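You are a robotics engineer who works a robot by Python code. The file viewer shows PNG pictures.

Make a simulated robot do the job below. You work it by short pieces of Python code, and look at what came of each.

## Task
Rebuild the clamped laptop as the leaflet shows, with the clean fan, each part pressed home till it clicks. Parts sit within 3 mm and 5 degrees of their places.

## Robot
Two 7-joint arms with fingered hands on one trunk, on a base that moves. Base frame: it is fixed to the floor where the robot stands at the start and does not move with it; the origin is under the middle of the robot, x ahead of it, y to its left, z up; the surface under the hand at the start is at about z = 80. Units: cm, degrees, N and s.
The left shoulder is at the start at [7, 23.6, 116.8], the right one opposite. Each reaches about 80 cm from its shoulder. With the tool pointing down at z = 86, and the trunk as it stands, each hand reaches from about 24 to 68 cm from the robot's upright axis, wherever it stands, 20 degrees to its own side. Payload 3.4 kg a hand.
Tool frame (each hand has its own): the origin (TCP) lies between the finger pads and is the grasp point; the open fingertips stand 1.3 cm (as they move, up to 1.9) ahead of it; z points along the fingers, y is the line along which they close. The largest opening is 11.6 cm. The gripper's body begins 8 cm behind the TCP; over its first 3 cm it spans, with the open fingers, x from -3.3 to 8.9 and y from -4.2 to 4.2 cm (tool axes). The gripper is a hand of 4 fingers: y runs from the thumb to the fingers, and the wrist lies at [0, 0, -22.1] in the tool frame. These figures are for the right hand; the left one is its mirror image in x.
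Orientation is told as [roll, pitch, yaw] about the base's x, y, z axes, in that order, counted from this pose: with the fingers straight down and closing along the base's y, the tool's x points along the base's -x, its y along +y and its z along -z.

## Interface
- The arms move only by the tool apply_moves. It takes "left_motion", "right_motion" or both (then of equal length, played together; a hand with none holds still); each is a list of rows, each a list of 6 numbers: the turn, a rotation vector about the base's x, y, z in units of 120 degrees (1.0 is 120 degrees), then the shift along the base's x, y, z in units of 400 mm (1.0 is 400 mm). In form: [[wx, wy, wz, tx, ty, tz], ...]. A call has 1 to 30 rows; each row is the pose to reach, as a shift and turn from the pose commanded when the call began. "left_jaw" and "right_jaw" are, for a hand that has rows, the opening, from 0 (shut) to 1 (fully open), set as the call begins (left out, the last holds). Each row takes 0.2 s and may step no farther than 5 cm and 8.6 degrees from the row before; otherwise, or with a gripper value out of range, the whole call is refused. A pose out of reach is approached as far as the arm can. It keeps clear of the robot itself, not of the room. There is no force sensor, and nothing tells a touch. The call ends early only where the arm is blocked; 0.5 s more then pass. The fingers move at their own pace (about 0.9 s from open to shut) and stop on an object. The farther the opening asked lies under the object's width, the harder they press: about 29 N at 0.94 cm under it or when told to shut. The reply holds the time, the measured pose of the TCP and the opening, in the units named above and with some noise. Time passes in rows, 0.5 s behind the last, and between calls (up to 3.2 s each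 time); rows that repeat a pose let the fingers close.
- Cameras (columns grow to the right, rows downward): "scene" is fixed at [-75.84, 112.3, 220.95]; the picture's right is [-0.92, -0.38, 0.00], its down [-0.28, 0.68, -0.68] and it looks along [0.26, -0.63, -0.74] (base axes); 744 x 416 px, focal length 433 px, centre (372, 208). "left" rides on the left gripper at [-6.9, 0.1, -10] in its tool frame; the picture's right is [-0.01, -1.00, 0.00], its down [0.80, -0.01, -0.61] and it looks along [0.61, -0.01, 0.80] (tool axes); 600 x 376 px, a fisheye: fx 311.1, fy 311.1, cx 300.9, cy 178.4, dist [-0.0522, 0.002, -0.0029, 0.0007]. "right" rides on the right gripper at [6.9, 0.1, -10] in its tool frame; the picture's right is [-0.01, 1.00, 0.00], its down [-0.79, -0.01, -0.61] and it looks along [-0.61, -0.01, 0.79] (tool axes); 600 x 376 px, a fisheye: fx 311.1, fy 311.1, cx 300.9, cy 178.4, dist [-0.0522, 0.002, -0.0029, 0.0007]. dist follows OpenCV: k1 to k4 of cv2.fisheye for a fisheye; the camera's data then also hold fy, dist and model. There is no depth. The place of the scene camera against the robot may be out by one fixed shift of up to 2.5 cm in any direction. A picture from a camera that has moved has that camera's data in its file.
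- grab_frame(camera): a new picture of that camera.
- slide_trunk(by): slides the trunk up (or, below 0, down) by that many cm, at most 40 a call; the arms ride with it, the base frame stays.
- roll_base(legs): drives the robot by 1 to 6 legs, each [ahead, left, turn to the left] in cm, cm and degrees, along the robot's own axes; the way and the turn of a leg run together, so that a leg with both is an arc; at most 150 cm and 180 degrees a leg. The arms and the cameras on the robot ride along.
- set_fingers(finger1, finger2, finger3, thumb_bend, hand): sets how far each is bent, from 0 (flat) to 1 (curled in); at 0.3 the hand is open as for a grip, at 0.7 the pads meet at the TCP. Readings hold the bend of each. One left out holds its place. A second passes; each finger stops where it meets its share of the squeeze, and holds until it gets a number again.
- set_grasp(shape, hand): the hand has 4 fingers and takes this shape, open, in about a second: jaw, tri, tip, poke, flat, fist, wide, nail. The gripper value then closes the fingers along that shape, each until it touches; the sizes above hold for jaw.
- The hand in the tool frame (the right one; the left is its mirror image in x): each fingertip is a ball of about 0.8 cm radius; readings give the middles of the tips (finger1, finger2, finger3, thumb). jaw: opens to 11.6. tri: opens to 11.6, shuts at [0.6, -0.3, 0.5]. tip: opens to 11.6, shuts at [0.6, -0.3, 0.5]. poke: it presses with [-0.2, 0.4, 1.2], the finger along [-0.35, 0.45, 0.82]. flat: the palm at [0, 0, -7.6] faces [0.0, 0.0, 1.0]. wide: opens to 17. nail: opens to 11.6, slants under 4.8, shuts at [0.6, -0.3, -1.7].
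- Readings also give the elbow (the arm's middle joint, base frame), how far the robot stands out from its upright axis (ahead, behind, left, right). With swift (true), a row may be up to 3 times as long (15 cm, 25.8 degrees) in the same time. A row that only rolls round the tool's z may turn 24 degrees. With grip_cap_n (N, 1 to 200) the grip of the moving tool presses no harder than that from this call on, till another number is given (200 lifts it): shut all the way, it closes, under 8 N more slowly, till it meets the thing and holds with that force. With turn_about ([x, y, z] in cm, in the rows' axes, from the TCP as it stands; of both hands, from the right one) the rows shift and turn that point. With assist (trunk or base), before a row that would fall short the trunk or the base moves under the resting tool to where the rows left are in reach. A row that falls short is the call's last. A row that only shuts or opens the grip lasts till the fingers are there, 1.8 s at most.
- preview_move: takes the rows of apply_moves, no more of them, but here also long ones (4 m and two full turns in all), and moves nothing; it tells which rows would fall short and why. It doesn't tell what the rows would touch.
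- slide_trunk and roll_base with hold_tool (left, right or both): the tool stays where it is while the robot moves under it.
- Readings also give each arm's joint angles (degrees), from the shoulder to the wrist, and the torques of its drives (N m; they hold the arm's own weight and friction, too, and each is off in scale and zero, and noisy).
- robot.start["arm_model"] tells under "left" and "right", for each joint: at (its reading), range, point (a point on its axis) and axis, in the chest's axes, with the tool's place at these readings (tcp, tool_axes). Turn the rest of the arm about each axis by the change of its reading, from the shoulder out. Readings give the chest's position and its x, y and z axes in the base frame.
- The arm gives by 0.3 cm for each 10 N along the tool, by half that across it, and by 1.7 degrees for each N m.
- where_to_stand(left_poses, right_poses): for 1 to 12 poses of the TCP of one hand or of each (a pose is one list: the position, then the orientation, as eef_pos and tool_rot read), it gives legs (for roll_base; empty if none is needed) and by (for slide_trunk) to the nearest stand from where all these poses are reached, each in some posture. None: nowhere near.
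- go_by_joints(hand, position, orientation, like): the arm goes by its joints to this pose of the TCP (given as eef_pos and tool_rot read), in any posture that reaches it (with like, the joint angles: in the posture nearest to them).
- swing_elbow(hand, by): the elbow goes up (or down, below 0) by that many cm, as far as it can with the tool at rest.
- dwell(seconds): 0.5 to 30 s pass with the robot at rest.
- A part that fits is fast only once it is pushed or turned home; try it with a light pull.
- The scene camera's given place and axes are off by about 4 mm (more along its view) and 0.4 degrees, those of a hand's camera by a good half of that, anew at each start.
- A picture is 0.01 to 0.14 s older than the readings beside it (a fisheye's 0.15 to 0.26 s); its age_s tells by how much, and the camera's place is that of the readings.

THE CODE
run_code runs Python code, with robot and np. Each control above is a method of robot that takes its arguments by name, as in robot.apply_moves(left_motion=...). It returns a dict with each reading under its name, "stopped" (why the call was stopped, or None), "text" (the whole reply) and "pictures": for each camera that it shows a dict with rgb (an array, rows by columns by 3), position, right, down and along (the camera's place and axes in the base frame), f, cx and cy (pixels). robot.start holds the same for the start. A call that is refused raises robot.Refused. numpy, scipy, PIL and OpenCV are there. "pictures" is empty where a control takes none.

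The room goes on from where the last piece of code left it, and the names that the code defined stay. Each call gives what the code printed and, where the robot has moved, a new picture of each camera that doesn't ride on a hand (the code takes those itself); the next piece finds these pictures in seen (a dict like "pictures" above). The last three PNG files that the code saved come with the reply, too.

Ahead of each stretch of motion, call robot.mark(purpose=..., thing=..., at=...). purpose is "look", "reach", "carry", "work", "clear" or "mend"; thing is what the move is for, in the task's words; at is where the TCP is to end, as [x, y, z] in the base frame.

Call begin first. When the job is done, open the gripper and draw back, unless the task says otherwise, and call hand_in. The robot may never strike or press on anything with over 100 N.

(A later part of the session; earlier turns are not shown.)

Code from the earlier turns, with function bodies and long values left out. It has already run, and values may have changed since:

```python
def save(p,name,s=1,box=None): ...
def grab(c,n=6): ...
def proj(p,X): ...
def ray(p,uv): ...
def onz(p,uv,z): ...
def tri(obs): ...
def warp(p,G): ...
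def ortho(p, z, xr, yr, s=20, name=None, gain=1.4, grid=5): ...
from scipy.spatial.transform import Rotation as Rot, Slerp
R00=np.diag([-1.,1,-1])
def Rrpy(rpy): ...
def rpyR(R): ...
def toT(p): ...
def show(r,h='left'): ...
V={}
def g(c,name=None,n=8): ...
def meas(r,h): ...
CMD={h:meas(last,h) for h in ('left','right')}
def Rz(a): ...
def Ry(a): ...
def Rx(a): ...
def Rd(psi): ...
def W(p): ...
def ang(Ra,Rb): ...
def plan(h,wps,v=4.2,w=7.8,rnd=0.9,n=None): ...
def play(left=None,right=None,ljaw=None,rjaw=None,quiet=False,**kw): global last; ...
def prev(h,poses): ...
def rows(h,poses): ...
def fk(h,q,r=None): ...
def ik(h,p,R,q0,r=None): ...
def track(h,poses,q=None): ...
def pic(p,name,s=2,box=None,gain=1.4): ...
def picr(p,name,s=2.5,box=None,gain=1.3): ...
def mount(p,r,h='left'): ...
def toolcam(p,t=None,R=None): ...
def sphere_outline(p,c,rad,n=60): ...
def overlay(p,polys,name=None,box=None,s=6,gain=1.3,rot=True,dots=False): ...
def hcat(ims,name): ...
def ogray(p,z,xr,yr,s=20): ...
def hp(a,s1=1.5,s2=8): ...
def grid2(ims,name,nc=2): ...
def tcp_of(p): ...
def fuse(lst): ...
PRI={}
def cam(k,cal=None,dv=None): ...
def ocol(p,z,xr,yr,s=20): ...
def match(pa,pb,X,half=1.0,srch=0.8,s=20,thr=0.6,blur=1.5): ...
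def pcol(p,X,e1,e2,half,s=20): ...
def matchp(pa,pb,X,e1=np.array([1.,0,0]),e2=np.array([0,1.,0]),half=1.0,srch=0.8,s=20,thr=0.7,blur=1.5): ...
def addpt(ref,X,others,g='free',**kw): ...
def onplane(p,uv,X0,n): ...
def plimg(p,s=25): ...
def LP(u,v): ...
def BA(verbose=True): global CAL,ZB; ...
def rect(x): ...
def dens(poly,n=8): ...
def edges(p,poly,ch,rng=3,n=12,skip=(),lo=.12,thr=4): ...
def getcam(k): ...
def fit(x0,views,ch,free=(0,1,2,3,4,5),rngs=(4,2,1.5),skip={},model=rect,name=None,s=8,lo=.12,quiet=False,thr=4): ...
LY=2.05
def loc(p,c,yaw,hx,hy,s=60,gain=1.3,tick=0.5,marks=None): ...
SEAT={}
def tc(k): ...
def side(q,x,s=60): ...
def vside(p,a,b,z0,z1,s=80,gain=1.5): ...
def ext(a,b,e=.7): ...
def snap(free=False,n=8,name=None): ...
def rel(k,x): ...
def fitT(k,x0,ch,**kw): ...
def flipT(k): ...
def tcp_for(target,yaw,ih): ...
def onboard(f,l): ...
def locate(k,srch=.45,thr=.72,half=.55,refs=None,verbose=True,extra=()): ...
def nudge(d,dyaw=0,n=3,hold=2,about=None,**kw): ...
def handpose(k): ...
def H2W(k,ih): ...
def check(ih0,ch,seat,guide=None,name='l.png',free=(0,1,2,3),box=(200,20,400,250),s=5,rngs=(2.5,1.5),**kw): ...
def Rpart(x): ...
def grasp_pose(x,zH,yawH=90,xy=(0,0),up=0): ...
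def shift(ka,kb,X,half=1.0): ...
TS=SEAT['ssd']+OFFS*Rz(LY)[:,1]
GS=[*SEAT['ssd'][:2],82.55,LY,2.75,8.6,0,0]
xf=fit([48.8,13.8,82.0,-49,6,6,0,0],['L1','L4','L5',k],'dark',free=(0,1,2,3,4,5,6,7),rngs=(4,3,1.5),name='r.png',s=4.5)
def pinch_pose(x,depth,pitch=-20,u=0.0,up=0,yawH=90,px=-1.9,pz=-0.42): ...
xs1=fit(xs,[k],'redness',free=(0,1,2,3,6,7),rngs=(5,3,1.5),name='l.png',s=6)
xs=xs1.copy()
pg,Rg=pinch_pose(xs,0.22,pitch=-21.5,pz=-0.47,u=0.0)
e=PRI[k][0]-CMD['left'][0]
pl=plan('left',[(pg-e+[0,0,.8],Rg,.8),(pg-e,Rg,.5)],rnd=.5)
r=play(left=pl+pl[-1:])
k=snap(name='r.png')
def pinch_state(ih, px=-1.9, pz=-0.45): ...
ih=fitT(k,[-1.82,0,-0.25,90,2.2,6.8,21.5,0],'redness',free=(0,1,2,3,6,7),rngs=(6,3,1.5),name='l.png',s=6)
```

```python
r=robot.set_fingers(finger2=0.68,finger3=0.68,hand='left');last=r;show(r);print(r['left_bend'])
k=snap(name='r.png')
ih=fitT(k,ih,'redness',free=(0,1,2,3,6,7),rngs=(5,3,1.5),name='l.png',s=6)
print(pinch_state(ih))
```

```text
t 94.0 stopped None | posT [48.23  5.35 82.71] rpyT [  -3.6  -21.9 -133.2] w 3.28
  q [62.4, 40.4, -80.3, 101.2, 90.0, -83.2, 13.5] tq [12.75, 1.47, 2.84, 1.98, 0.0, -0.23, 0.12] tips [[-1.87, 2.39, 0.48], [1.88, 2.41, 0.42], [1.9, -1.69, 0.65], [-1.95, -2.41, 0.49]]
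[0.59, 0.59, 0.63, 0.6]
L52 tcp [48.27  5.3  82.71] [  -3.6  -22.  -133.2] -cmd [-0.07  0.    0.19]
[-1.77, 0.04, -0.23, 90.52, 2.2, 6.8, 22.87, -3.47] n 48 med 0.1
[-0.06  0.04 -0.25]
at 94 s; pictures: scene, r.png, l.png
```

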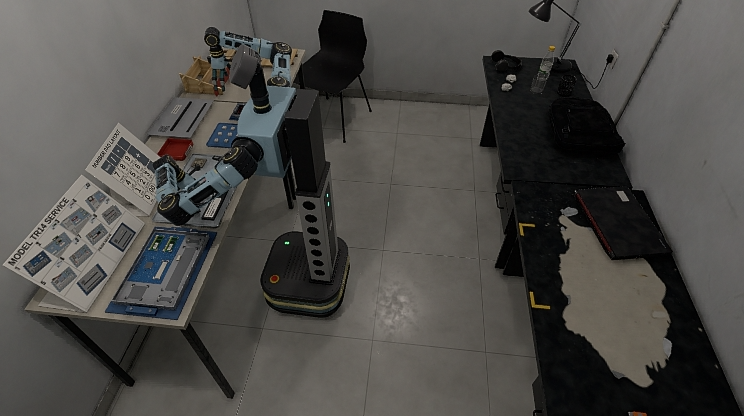

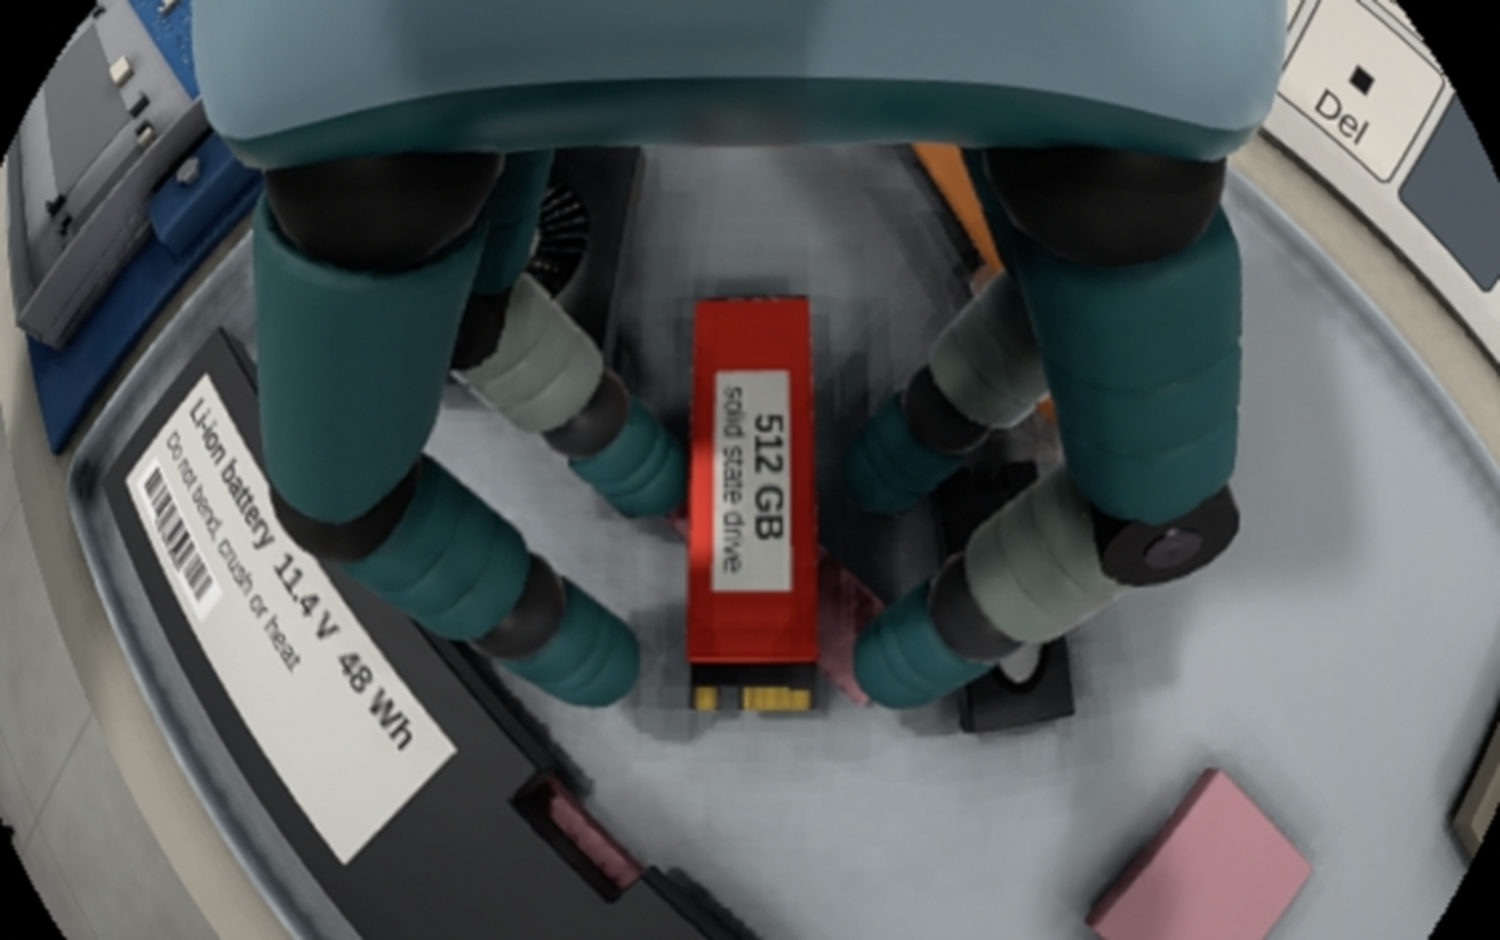

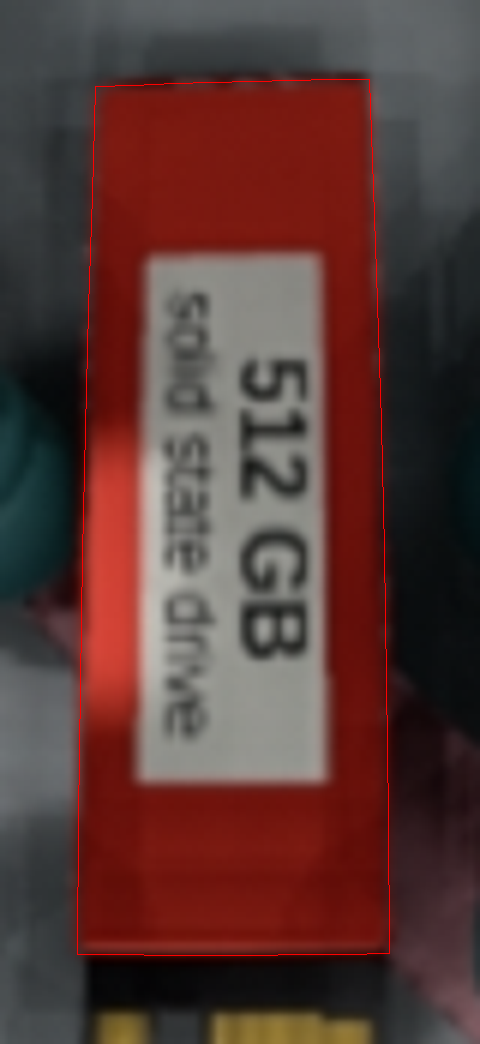

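```python
k=snap(name='r.png')
ih=fitT(k,ih,'redness',free=(0,1,2,3,6,7),rngs=(5,3,1.5))
print(pinch_state(ih),np.round(H2W(k,ih),2))
picr(V[k],'l.png',s=8,box=(190,120,380,260),gain=3)
```

```text
L53 tcp [48.27  5.3  82.71] [  -3.6  -22.  -133.2] -cmd [-0.07  0.    0.19]
[-1.77, 0.04, -0.25, 90.49, 2.2, 6.8, 23.07, -3.34] n 48 med 0.09
[-0.05  0.04 -0.23] [ 49.35   6.42  81.82 -44.18   2.2    6.8    1.09   0.14]
at 94 s; pictures: r.png, l.png
```

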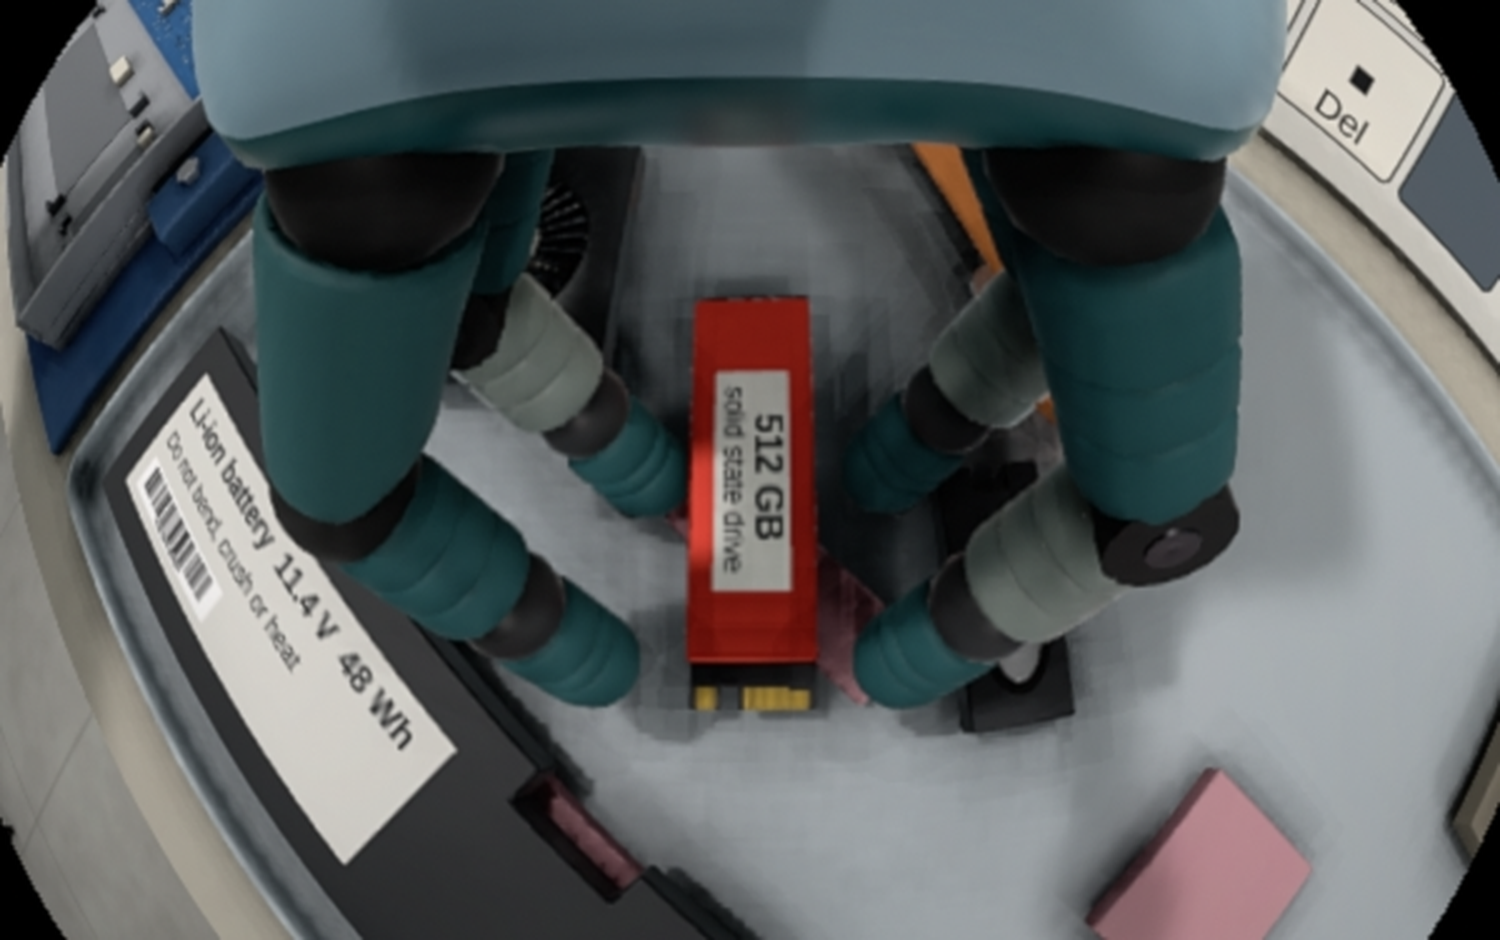

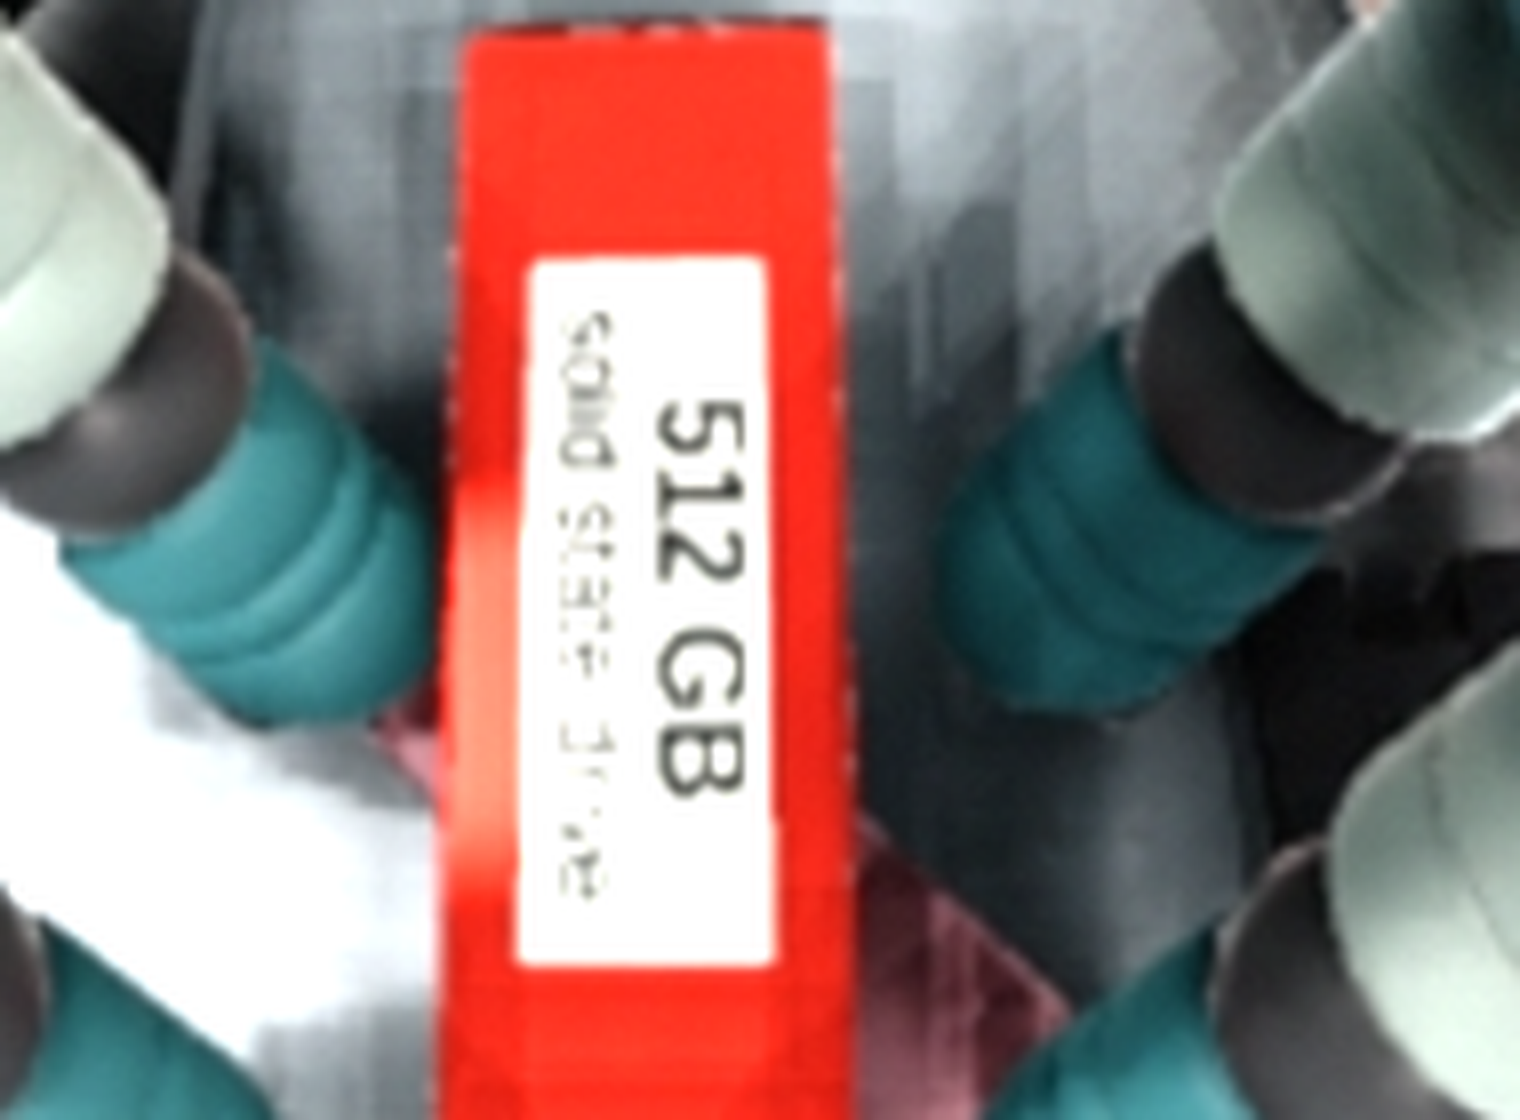

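```python
p,R=CMD['left'];RH=R@R00;piv=p+RH@np.array([-1.9,-1.4,-.5])
ax=Rz(-44.2)[:,1]
best=None
for sgn in (1,-1):
    Q=Rot.from_rotvec(np.radians(3.4)*sgn*ax).as_matrix()
    if abs((Q@RH)[2,1])<0.02: best=Q
print(RH[2,1],(best@RH)[2,1])
pn=piv+best@(p-piv)
r=play(left=[((p+pn)/2,Rot.from_matrix([R,best@R]).mean().as_matrix()),(pn,best@R)])
r=robot.set_fingers(finger2=0.68,finger3=0.68,hand='left');last=r;show(r);print(r['left_bend'])
k=snap(name='r.png')
ih=fitT(k,np.r_[ih[:7],0],'redness',free=(0,1,2,3,6,7),rngs=(5,3,1.5))
print(pinch_state(ih),np.round(H2W(k,ih),2))
```

```text
-0.059221402007928 8.496370227845831e-05
t 94.9 stopped None | posT [48.19  5.58 82.75] rpyT [  -0.2  -22.1 -134.2] w 3.28
  q [61.3, 42.9, -79.6, 104.0, 89.1, -80.4, 12.8] tq [13.74, 1.34, 4.11, 2.36, 0.28, 0.33, -0.1] tips [[-1.87, 2.39, 0.48], [1.85, 2.33, 0.48], [1.92, -1.5, 0.52], [-1.95, -2.41, 0.49]]
  err [-0.1   0.23  0.14] [0.3 0.  0.1]
t 96.0 stopped None | posT [48.25  5.54 82.85] rpyT [-1.000e-01 -2.190e+01 -1.342e+02] w 3.28
  q [61.3, 43.0, -79.6, 104.0, 89.1, -80.4, 12.7] tq [13.52, 1.34, 3.39, 2.89, 0.24, 0.3, -0.01] tips [[-1.87, 2.39, 0.48], [1.88, 2.07, 0.74], [1.89, -1.42, 0.61], [-1.95, -2.41, 0.49]]
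[0.59, 0.6, 0.65, 0.6]
L54 tcp [48.15  5.55 82.82] [-1.000e-01 -2.200e+01 -1.343e+02] -cmd [-0.14  0.2   0.21]
[-1.09, 0.21, 0.84, 90.71, 2.2, 6.8, 5.36, 2.9] n 36 med 0.11
[-0.13  0.68 -1.37] [ 49.23   6.35  83.19 -43.61   2.2    6.8  -16.63   3.26]
at 96 s; pictures: scene, r.png
```

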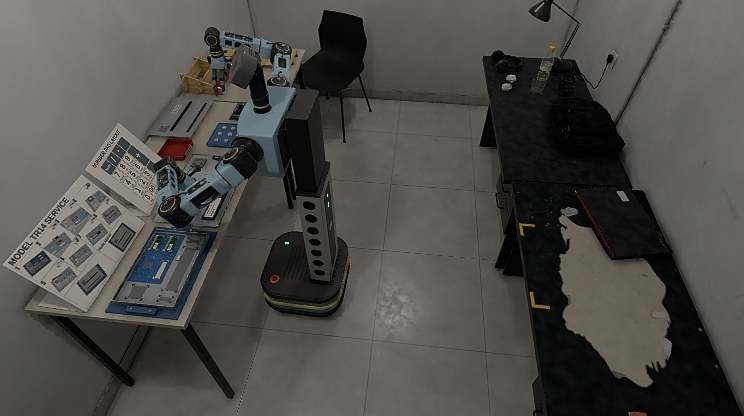

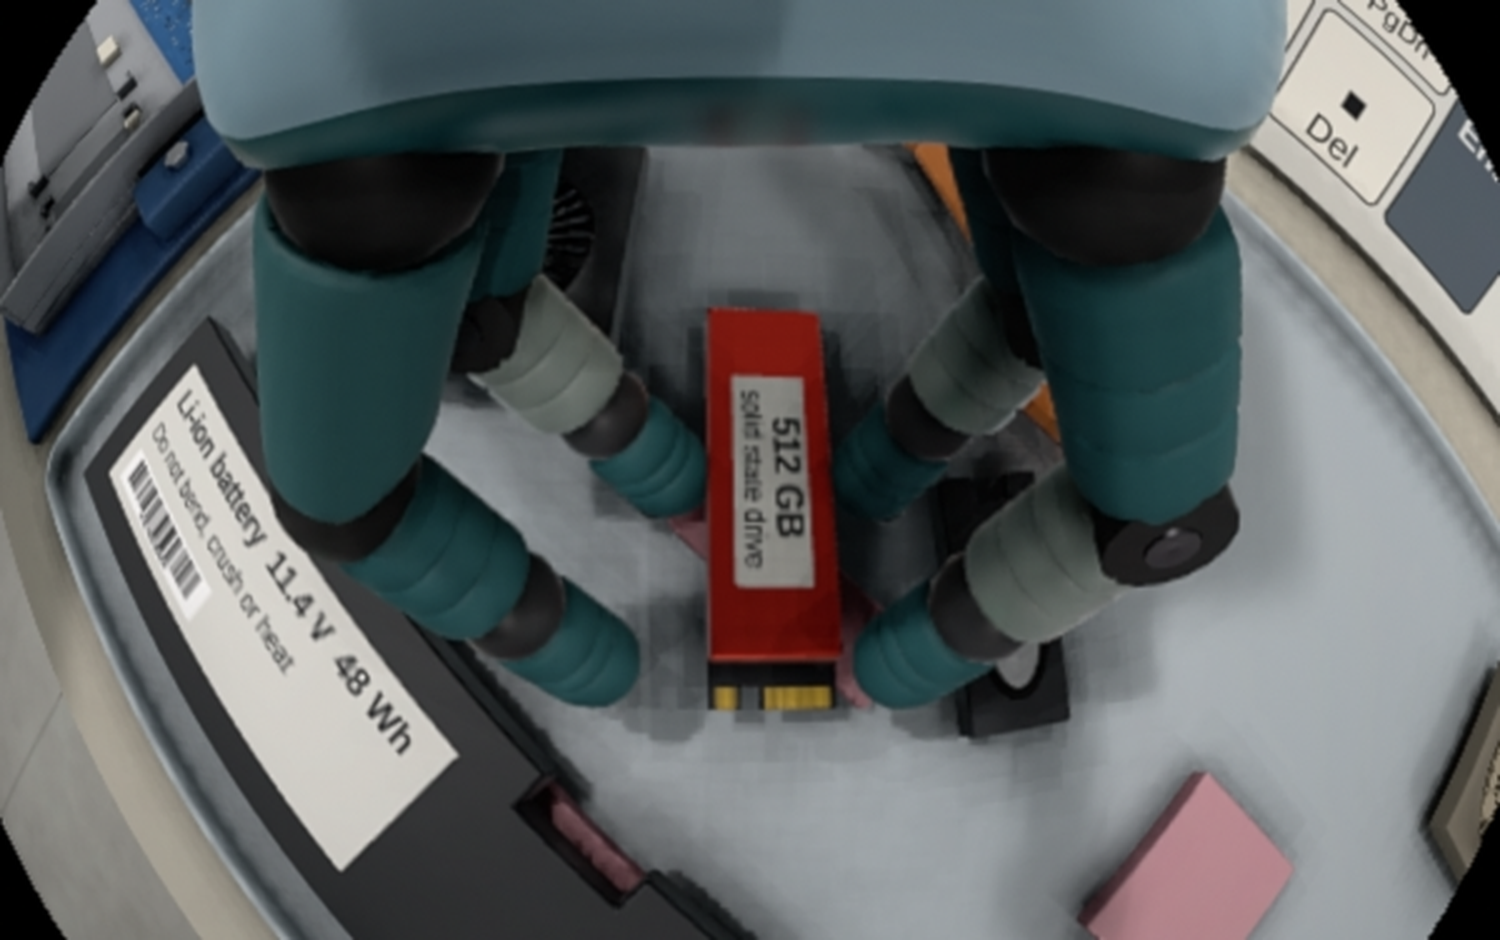

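```python
k=snap()
ih=fitT(k,[-1.8,0.36,-0.33,91,2.2,6.8,22,2],'redness',free=(0,1,2,3,6,7),rngs=(4,3,1.5),name='s.png',s=5)
print(pinch_state(ih,pz=-.67),np.round(H2W(k,ih),2))
robot.mark(purpose='carry',thing='SSD',at=W((*SEAT['ssd'][:2],83.8)))
p,R=CMD['left']
r=play(left=[(p+[0,0,z],R) for z in (.25,.6,1.0,1.2,1.2,1.2)]);print(r['left_bend'])
k=snap(name='r.png')
ih2=fitT(k,ih,'redness',free=(0,1,2,3,6,7),rngs=(5,3,1.5),name='l.png',s=5)
print(pinch_state(ih2,pz=-.67),np.round(H2W(k,ih2),2))
```

```text
L55 tcp [48.15  5.55 82.82] [-1.000e-01 -2.200e+01 -1.343e+02] -cmd [-0.14  0.2   0.21]
[-1.81, 0.37, -0.28, 92.18, 2.2, 6.8, 16.52, 6.34] n 48 med 0.09
[-0.32 -0.01 -0.44] [ 49.51   6.42  81.88 -42.27   2.2    6.8   -5.46   7.24]
t 97.3 stopped None | posT [48.21  5.59 83.87] rpyT [  -0.2  -22.1 -134.3] w 3.28
  q [62.1, 43.4, -78.8, 105.2, 90.0, -81.6, 13.6] tq [15.23, 1.2, 4.02, 2.59, 0.39, 0.05, -0.07] tips [[-1.87, 2.39, 0.48], [1.96, 2.13, 0.7], [1.95, -1.31, 0.64], [-1.95, -2.41, 0.49]]
  err [-0.08  0.25  0.06] [ 0.3  0.  -0. ]
[0.59, 0.6, 0.66, 0.6]
L56 tcp [48.2   5.49 83.94] [-1.000e-01 -2.210e+01 -1.344e+02] -cmd [-0.09  0.14  0.13]
[-1.85, 0.39, -0.36, 91.45, 2.2, 6.8, 16.84, 7.09] n 48 med 0.1
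[-0.35 -0.03 -0.36] [ 49.58   6.34  82.91 -43.01   2.2    6.8   -5.28   7.76]
at 97 s; pictures: scene, s.png, r.png, l.png
```

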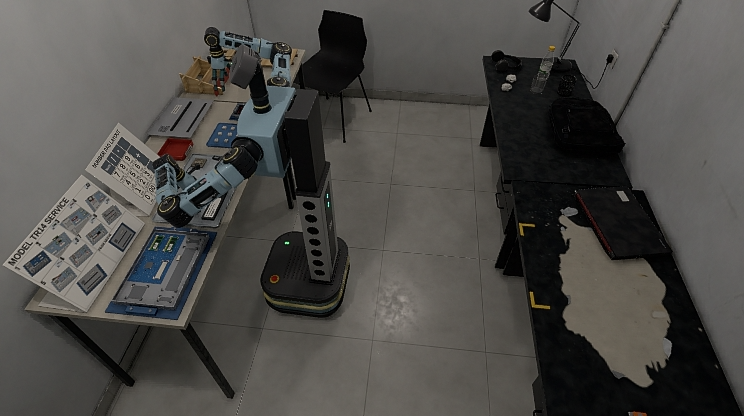

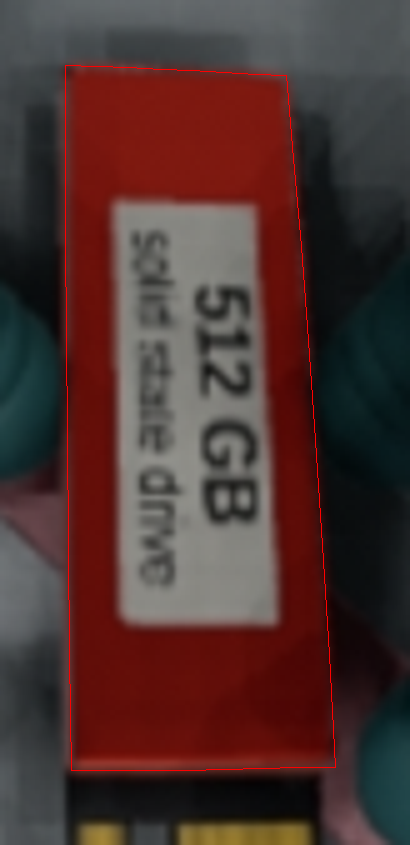

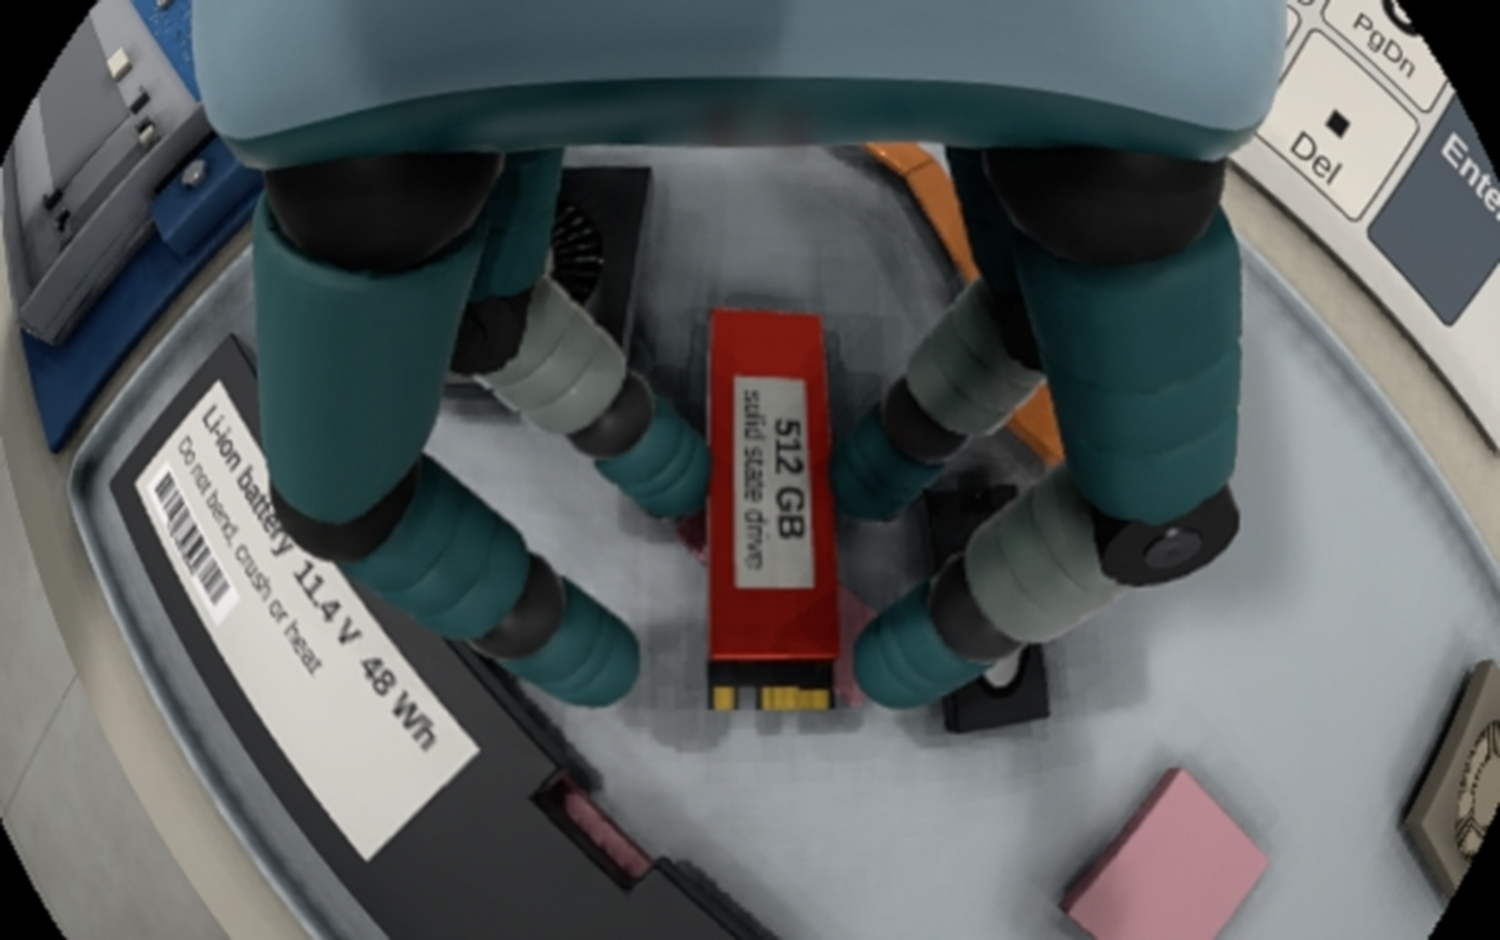

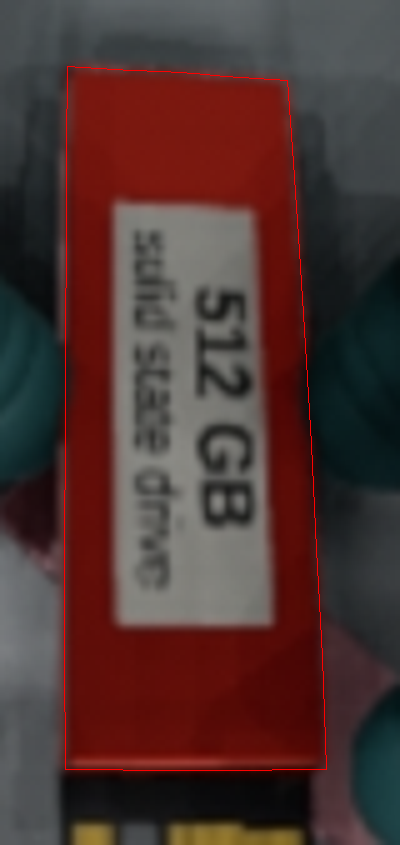

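```python
ih=(ih+ih2)/2
def tcp_for2(target,Rw,ih):
    RH=Rw@Rpart(ih).T
    return np.array(target)-RH@ih[:3],RH@R00
Rw=Rz(LY+.1)@Rx(6)@Ry(3.5)
# red top's middle when the gold end's lower edge is over its place in the seat
GE=np.array([0,-4.2,-0.62])
ge_seat=SEAT['ssd']+Rz(LY)@np.array([0,-3.97,0])
ctr=ge_seat+[0,0,1.0]-Rw@GE;print(ctr)
p1,R1=tcp_for2(ctr,Rw,ih);p1=p1+[0.12,-0.25,0];print(p1,rpyR(R1))
p,R=CMD['left']
pl=plan('left',[(p+[0,1,3.5],R,2.5),((p1[0],p1[1]-2,87.5),R1,3.8),(p1,R1,1.3)],rnd=1.1)
print(len(pl),track('left',pl))
r=play(left=pl+pl[-1:]);print(r['left_bend'])
picr(g('left'),'r.png')
k,ih,x=check(ih,'redness',TS,GS,free=(0,1,2,3,6,7),rngs=(6,3,1.5))
print('gold end off',np.round(x[:3]+Rpart(x)@GE-ge_seat,2))
```

```text
[46.95776843 45.5056058  84.33447303]
[46.65901528 43.51963557 84.96086348] [  3.59223328 -10.54426485 -90.63118643]
16 (array([ 57.7,  96.5, -78.3, 100.6, 101.1, -65.4,  -0.4]), np.float64(0.0))
t 101.6 stopped None | posT [46.6 43.6 85. ] rpyT [  3.6 -10.6 -90.7] w 3.28
  q [53.5, 97.5, -74.5, 101.8, 101.6, -64.8, -0.3] tq [6.91, 6.18, 4.08, 0.21, 0.16, 0.02, -0.03] tips [[-1.87, 2.39, 0.48], [1.96, 2.13, 0.7], [1.95, -1.31, 0.64], [-1.95, -2.41, 0.49]]
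  err [-0.06  0.08  0.04] [-0.1 -0.  -0.1]
[0.59, 0.6, 0.66, 0.6]
L57 tcp [46.48 43.53 84.96] [  3.6 -10.6 -90.7] -cmd [-0.18  0.01 -0.  ]
L57 located 63 inl 59 med 0.41 dv [-0.03  0.15 -0.03  0.03  0.01 -0.07] tcp-cmd [-0.2   0.16 -0.04]
[-1.86, 0.4, -0.38, 91.49, 2.2, 6.8, 16.48, 6.19] n 48 med 0.09
  part [46.9, 45.44, 84.24, 1.67, 2.2, 6.8, 5.84, 2.92] off seat [-0.02 -0.12  1.96] dyaw -0.38
gold end off [-0.08 -0.07  0.92]
at 102 s; pictures: scene, r.png, l.png
```

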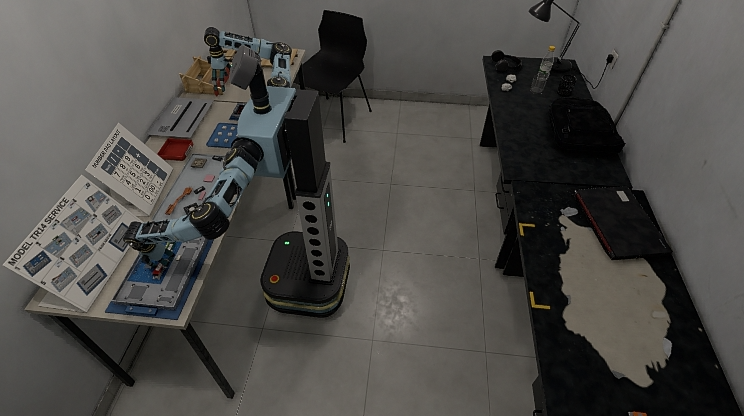

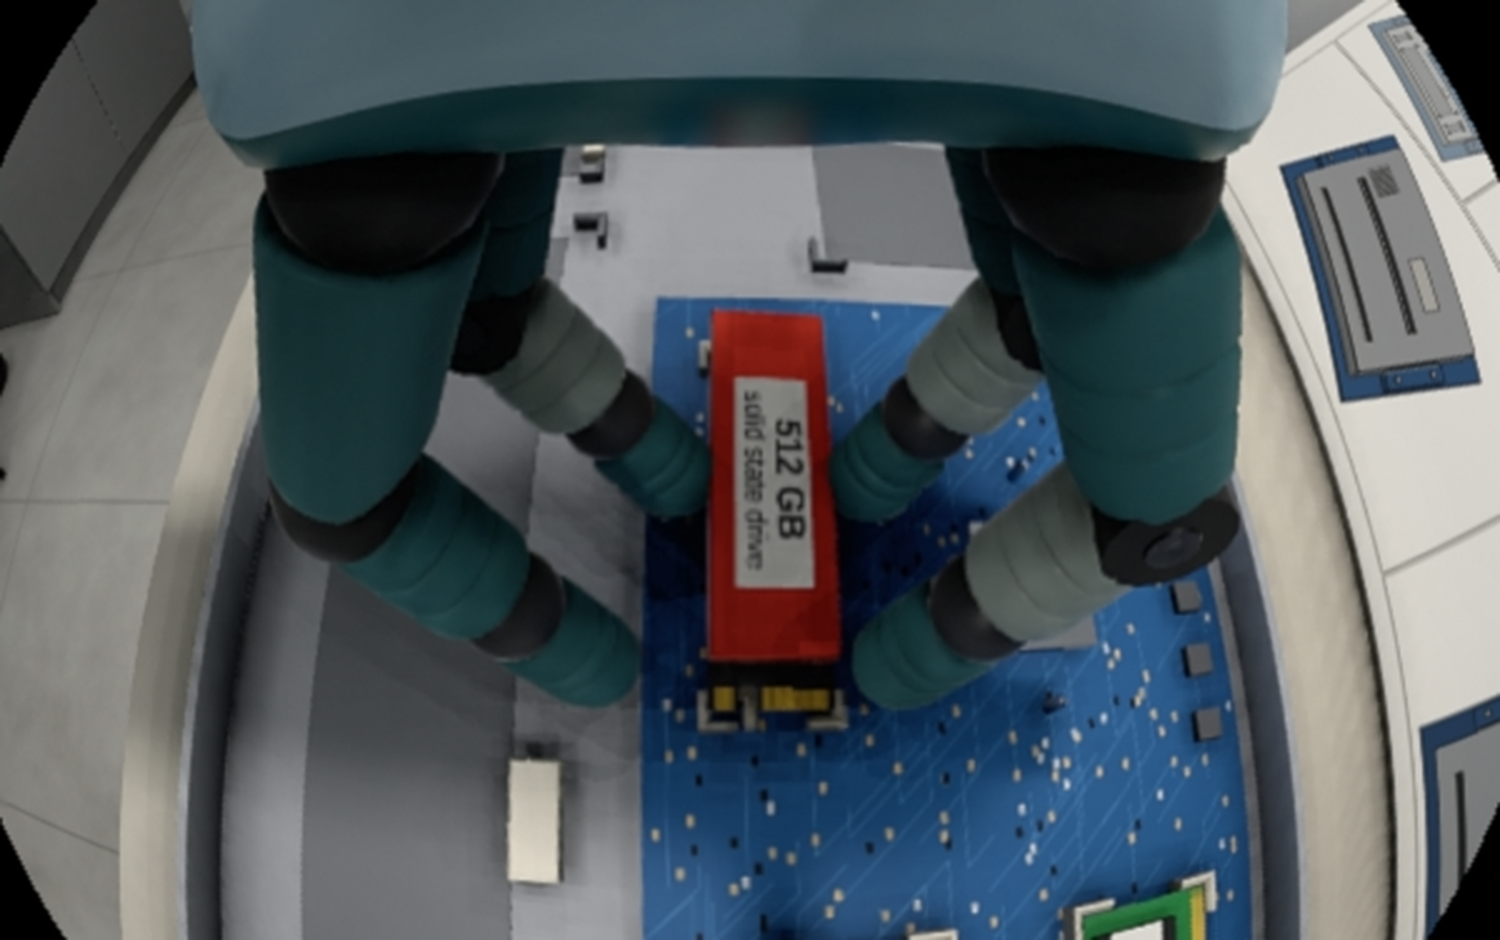

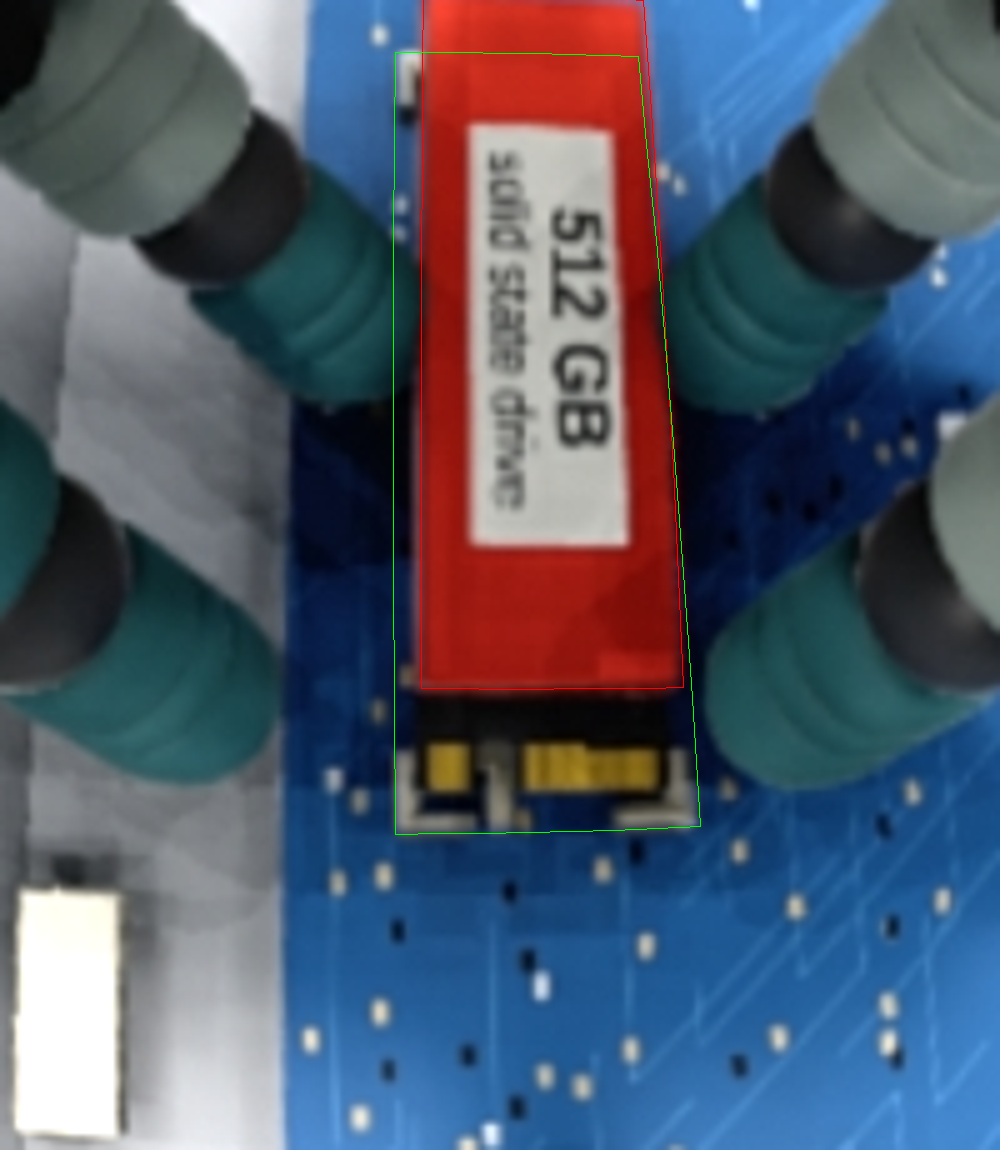

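```python
r=nudge([0.05,0.06,-0.62],0.3,3,1,about=ge_seat)
k,ih,x=check(ih,'redness',TS,GS,free=(0,1,2,3,6,7),rngs=(3,1.5),box=(200,30,400,270))
print('gold end off',np.round(x[:3]+Rpart(x)@GE-ge_seat,2))
loc(k,(*SEAT['ssd'][:2],82.6),LY,2,4.8,150,gain=2.2).save('r.png')
```

```text
t 102.6 stopped None | posT [46.79 43.53 84.43] rpyT [  3.5 -10.6 -90.1] w 3.28
  q [53.1, 96.7, -74.7, 101.0, 101.4, -64.2, 0.2] tq [6.72, 5.57, 3.93, -0.03, 0.16, 0.17, 0.05] tips [[-1.87, 2.39, 0.48], [1.96, 2.13, 0.7], [1.95, -1.31, 0.64], [-1.95, -2.41, 0.49]]
  err [ 0.09 -0.04  0.09] [-0.1  0.1  0.2]
L58 tcp [46.67 43.46 84.47] [  3.5 -10.7 -90.2] -cmd [-0.03 -0.12  0.13]
L58 located 63 inl 57 med 0.4 dv [-0.03  0.08  0.09  0.09 -0.04 -0.58] tcp-cmd [-0.06 -0.04  0.22]
[-1.87, 0.4, -0.39, 91.4, 2.2, 6.8, 16.64, 5.93] n 48 med 0.1
  part [47.09, 45.3, 83.86, 1.59, 2.2, 6.8, 5.96, 2.7] off seat [ 0.17 -0.26  1.58] dyaw -0.46
gold end off [ 0.1  -0.2   0.53]
at 103 s; pictures: scene, l.png, r.png
```

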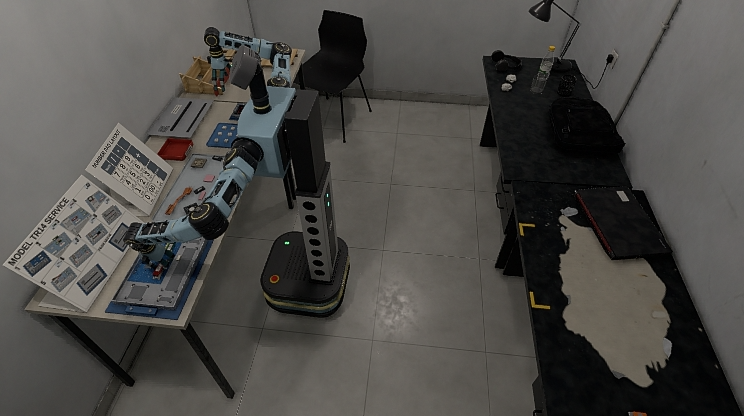

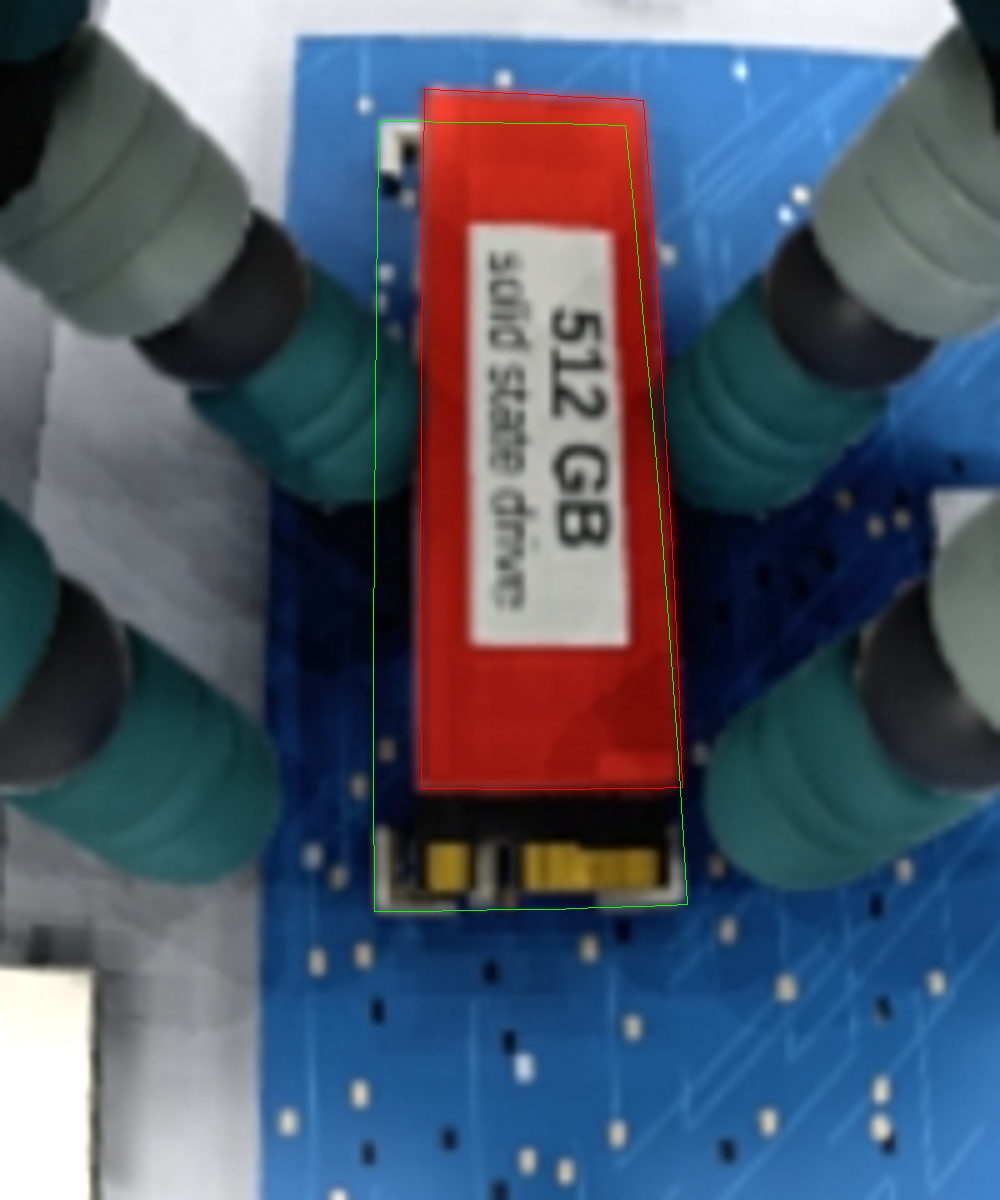

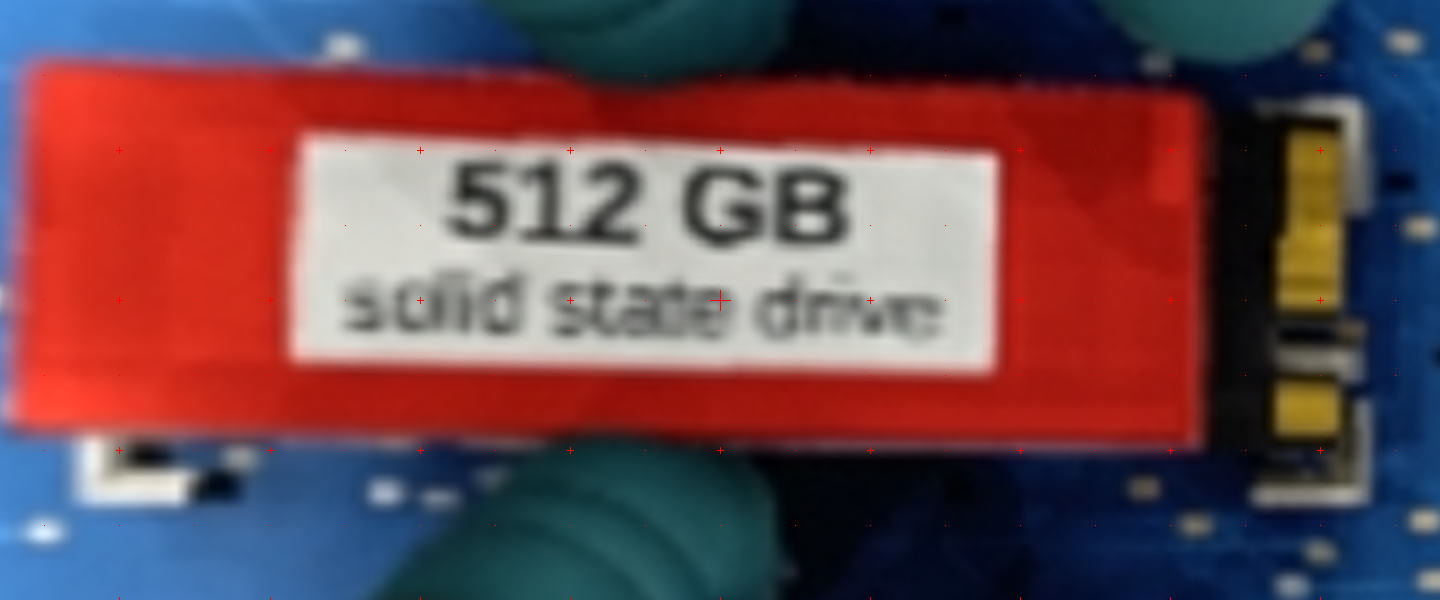

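```python
k,ih,x=check(ih,'redness',TS,GS,free=(0,1,2,3,6,7),rngs=(3,1.5),box=(200,30,400,270))
print('gold end off',np.round(x[:3]+Rpart(x)@GE-ge_seat,2))
print(CMD['left'][0],rpyR(CMD['left'][1]))
```

```text
L59 tcp [46.67 43.46 84.47] [  3.5 -10.7 -90.2] -cmd [-0.03 -0.12  0.13]
L59 located 64 inl 57 med 0.4 dv [-0.03  0.08  0.09  0.09 -0.04 -0.58] tcp-cmd [-0.06 -0.04  0.22]
[-1.87, 0.4, -0.39, 91.39, 2.2, 6.8, 16.61, 5.74] n 48 med 0.1
  part [47.09, 45.3, 83.86, 1.58, 2.2, 6.8, 5.94, 2.51] off seat [ 0.17 -0.26  1.58] dyaw -0.47
gold end off [ 0.1  -0.2   0.53]
[46.69789528 43.57743244 84.34086348] [  3.59223328 -10.54426485 -90.33118643]
at 103 s; pictures: l.png
```

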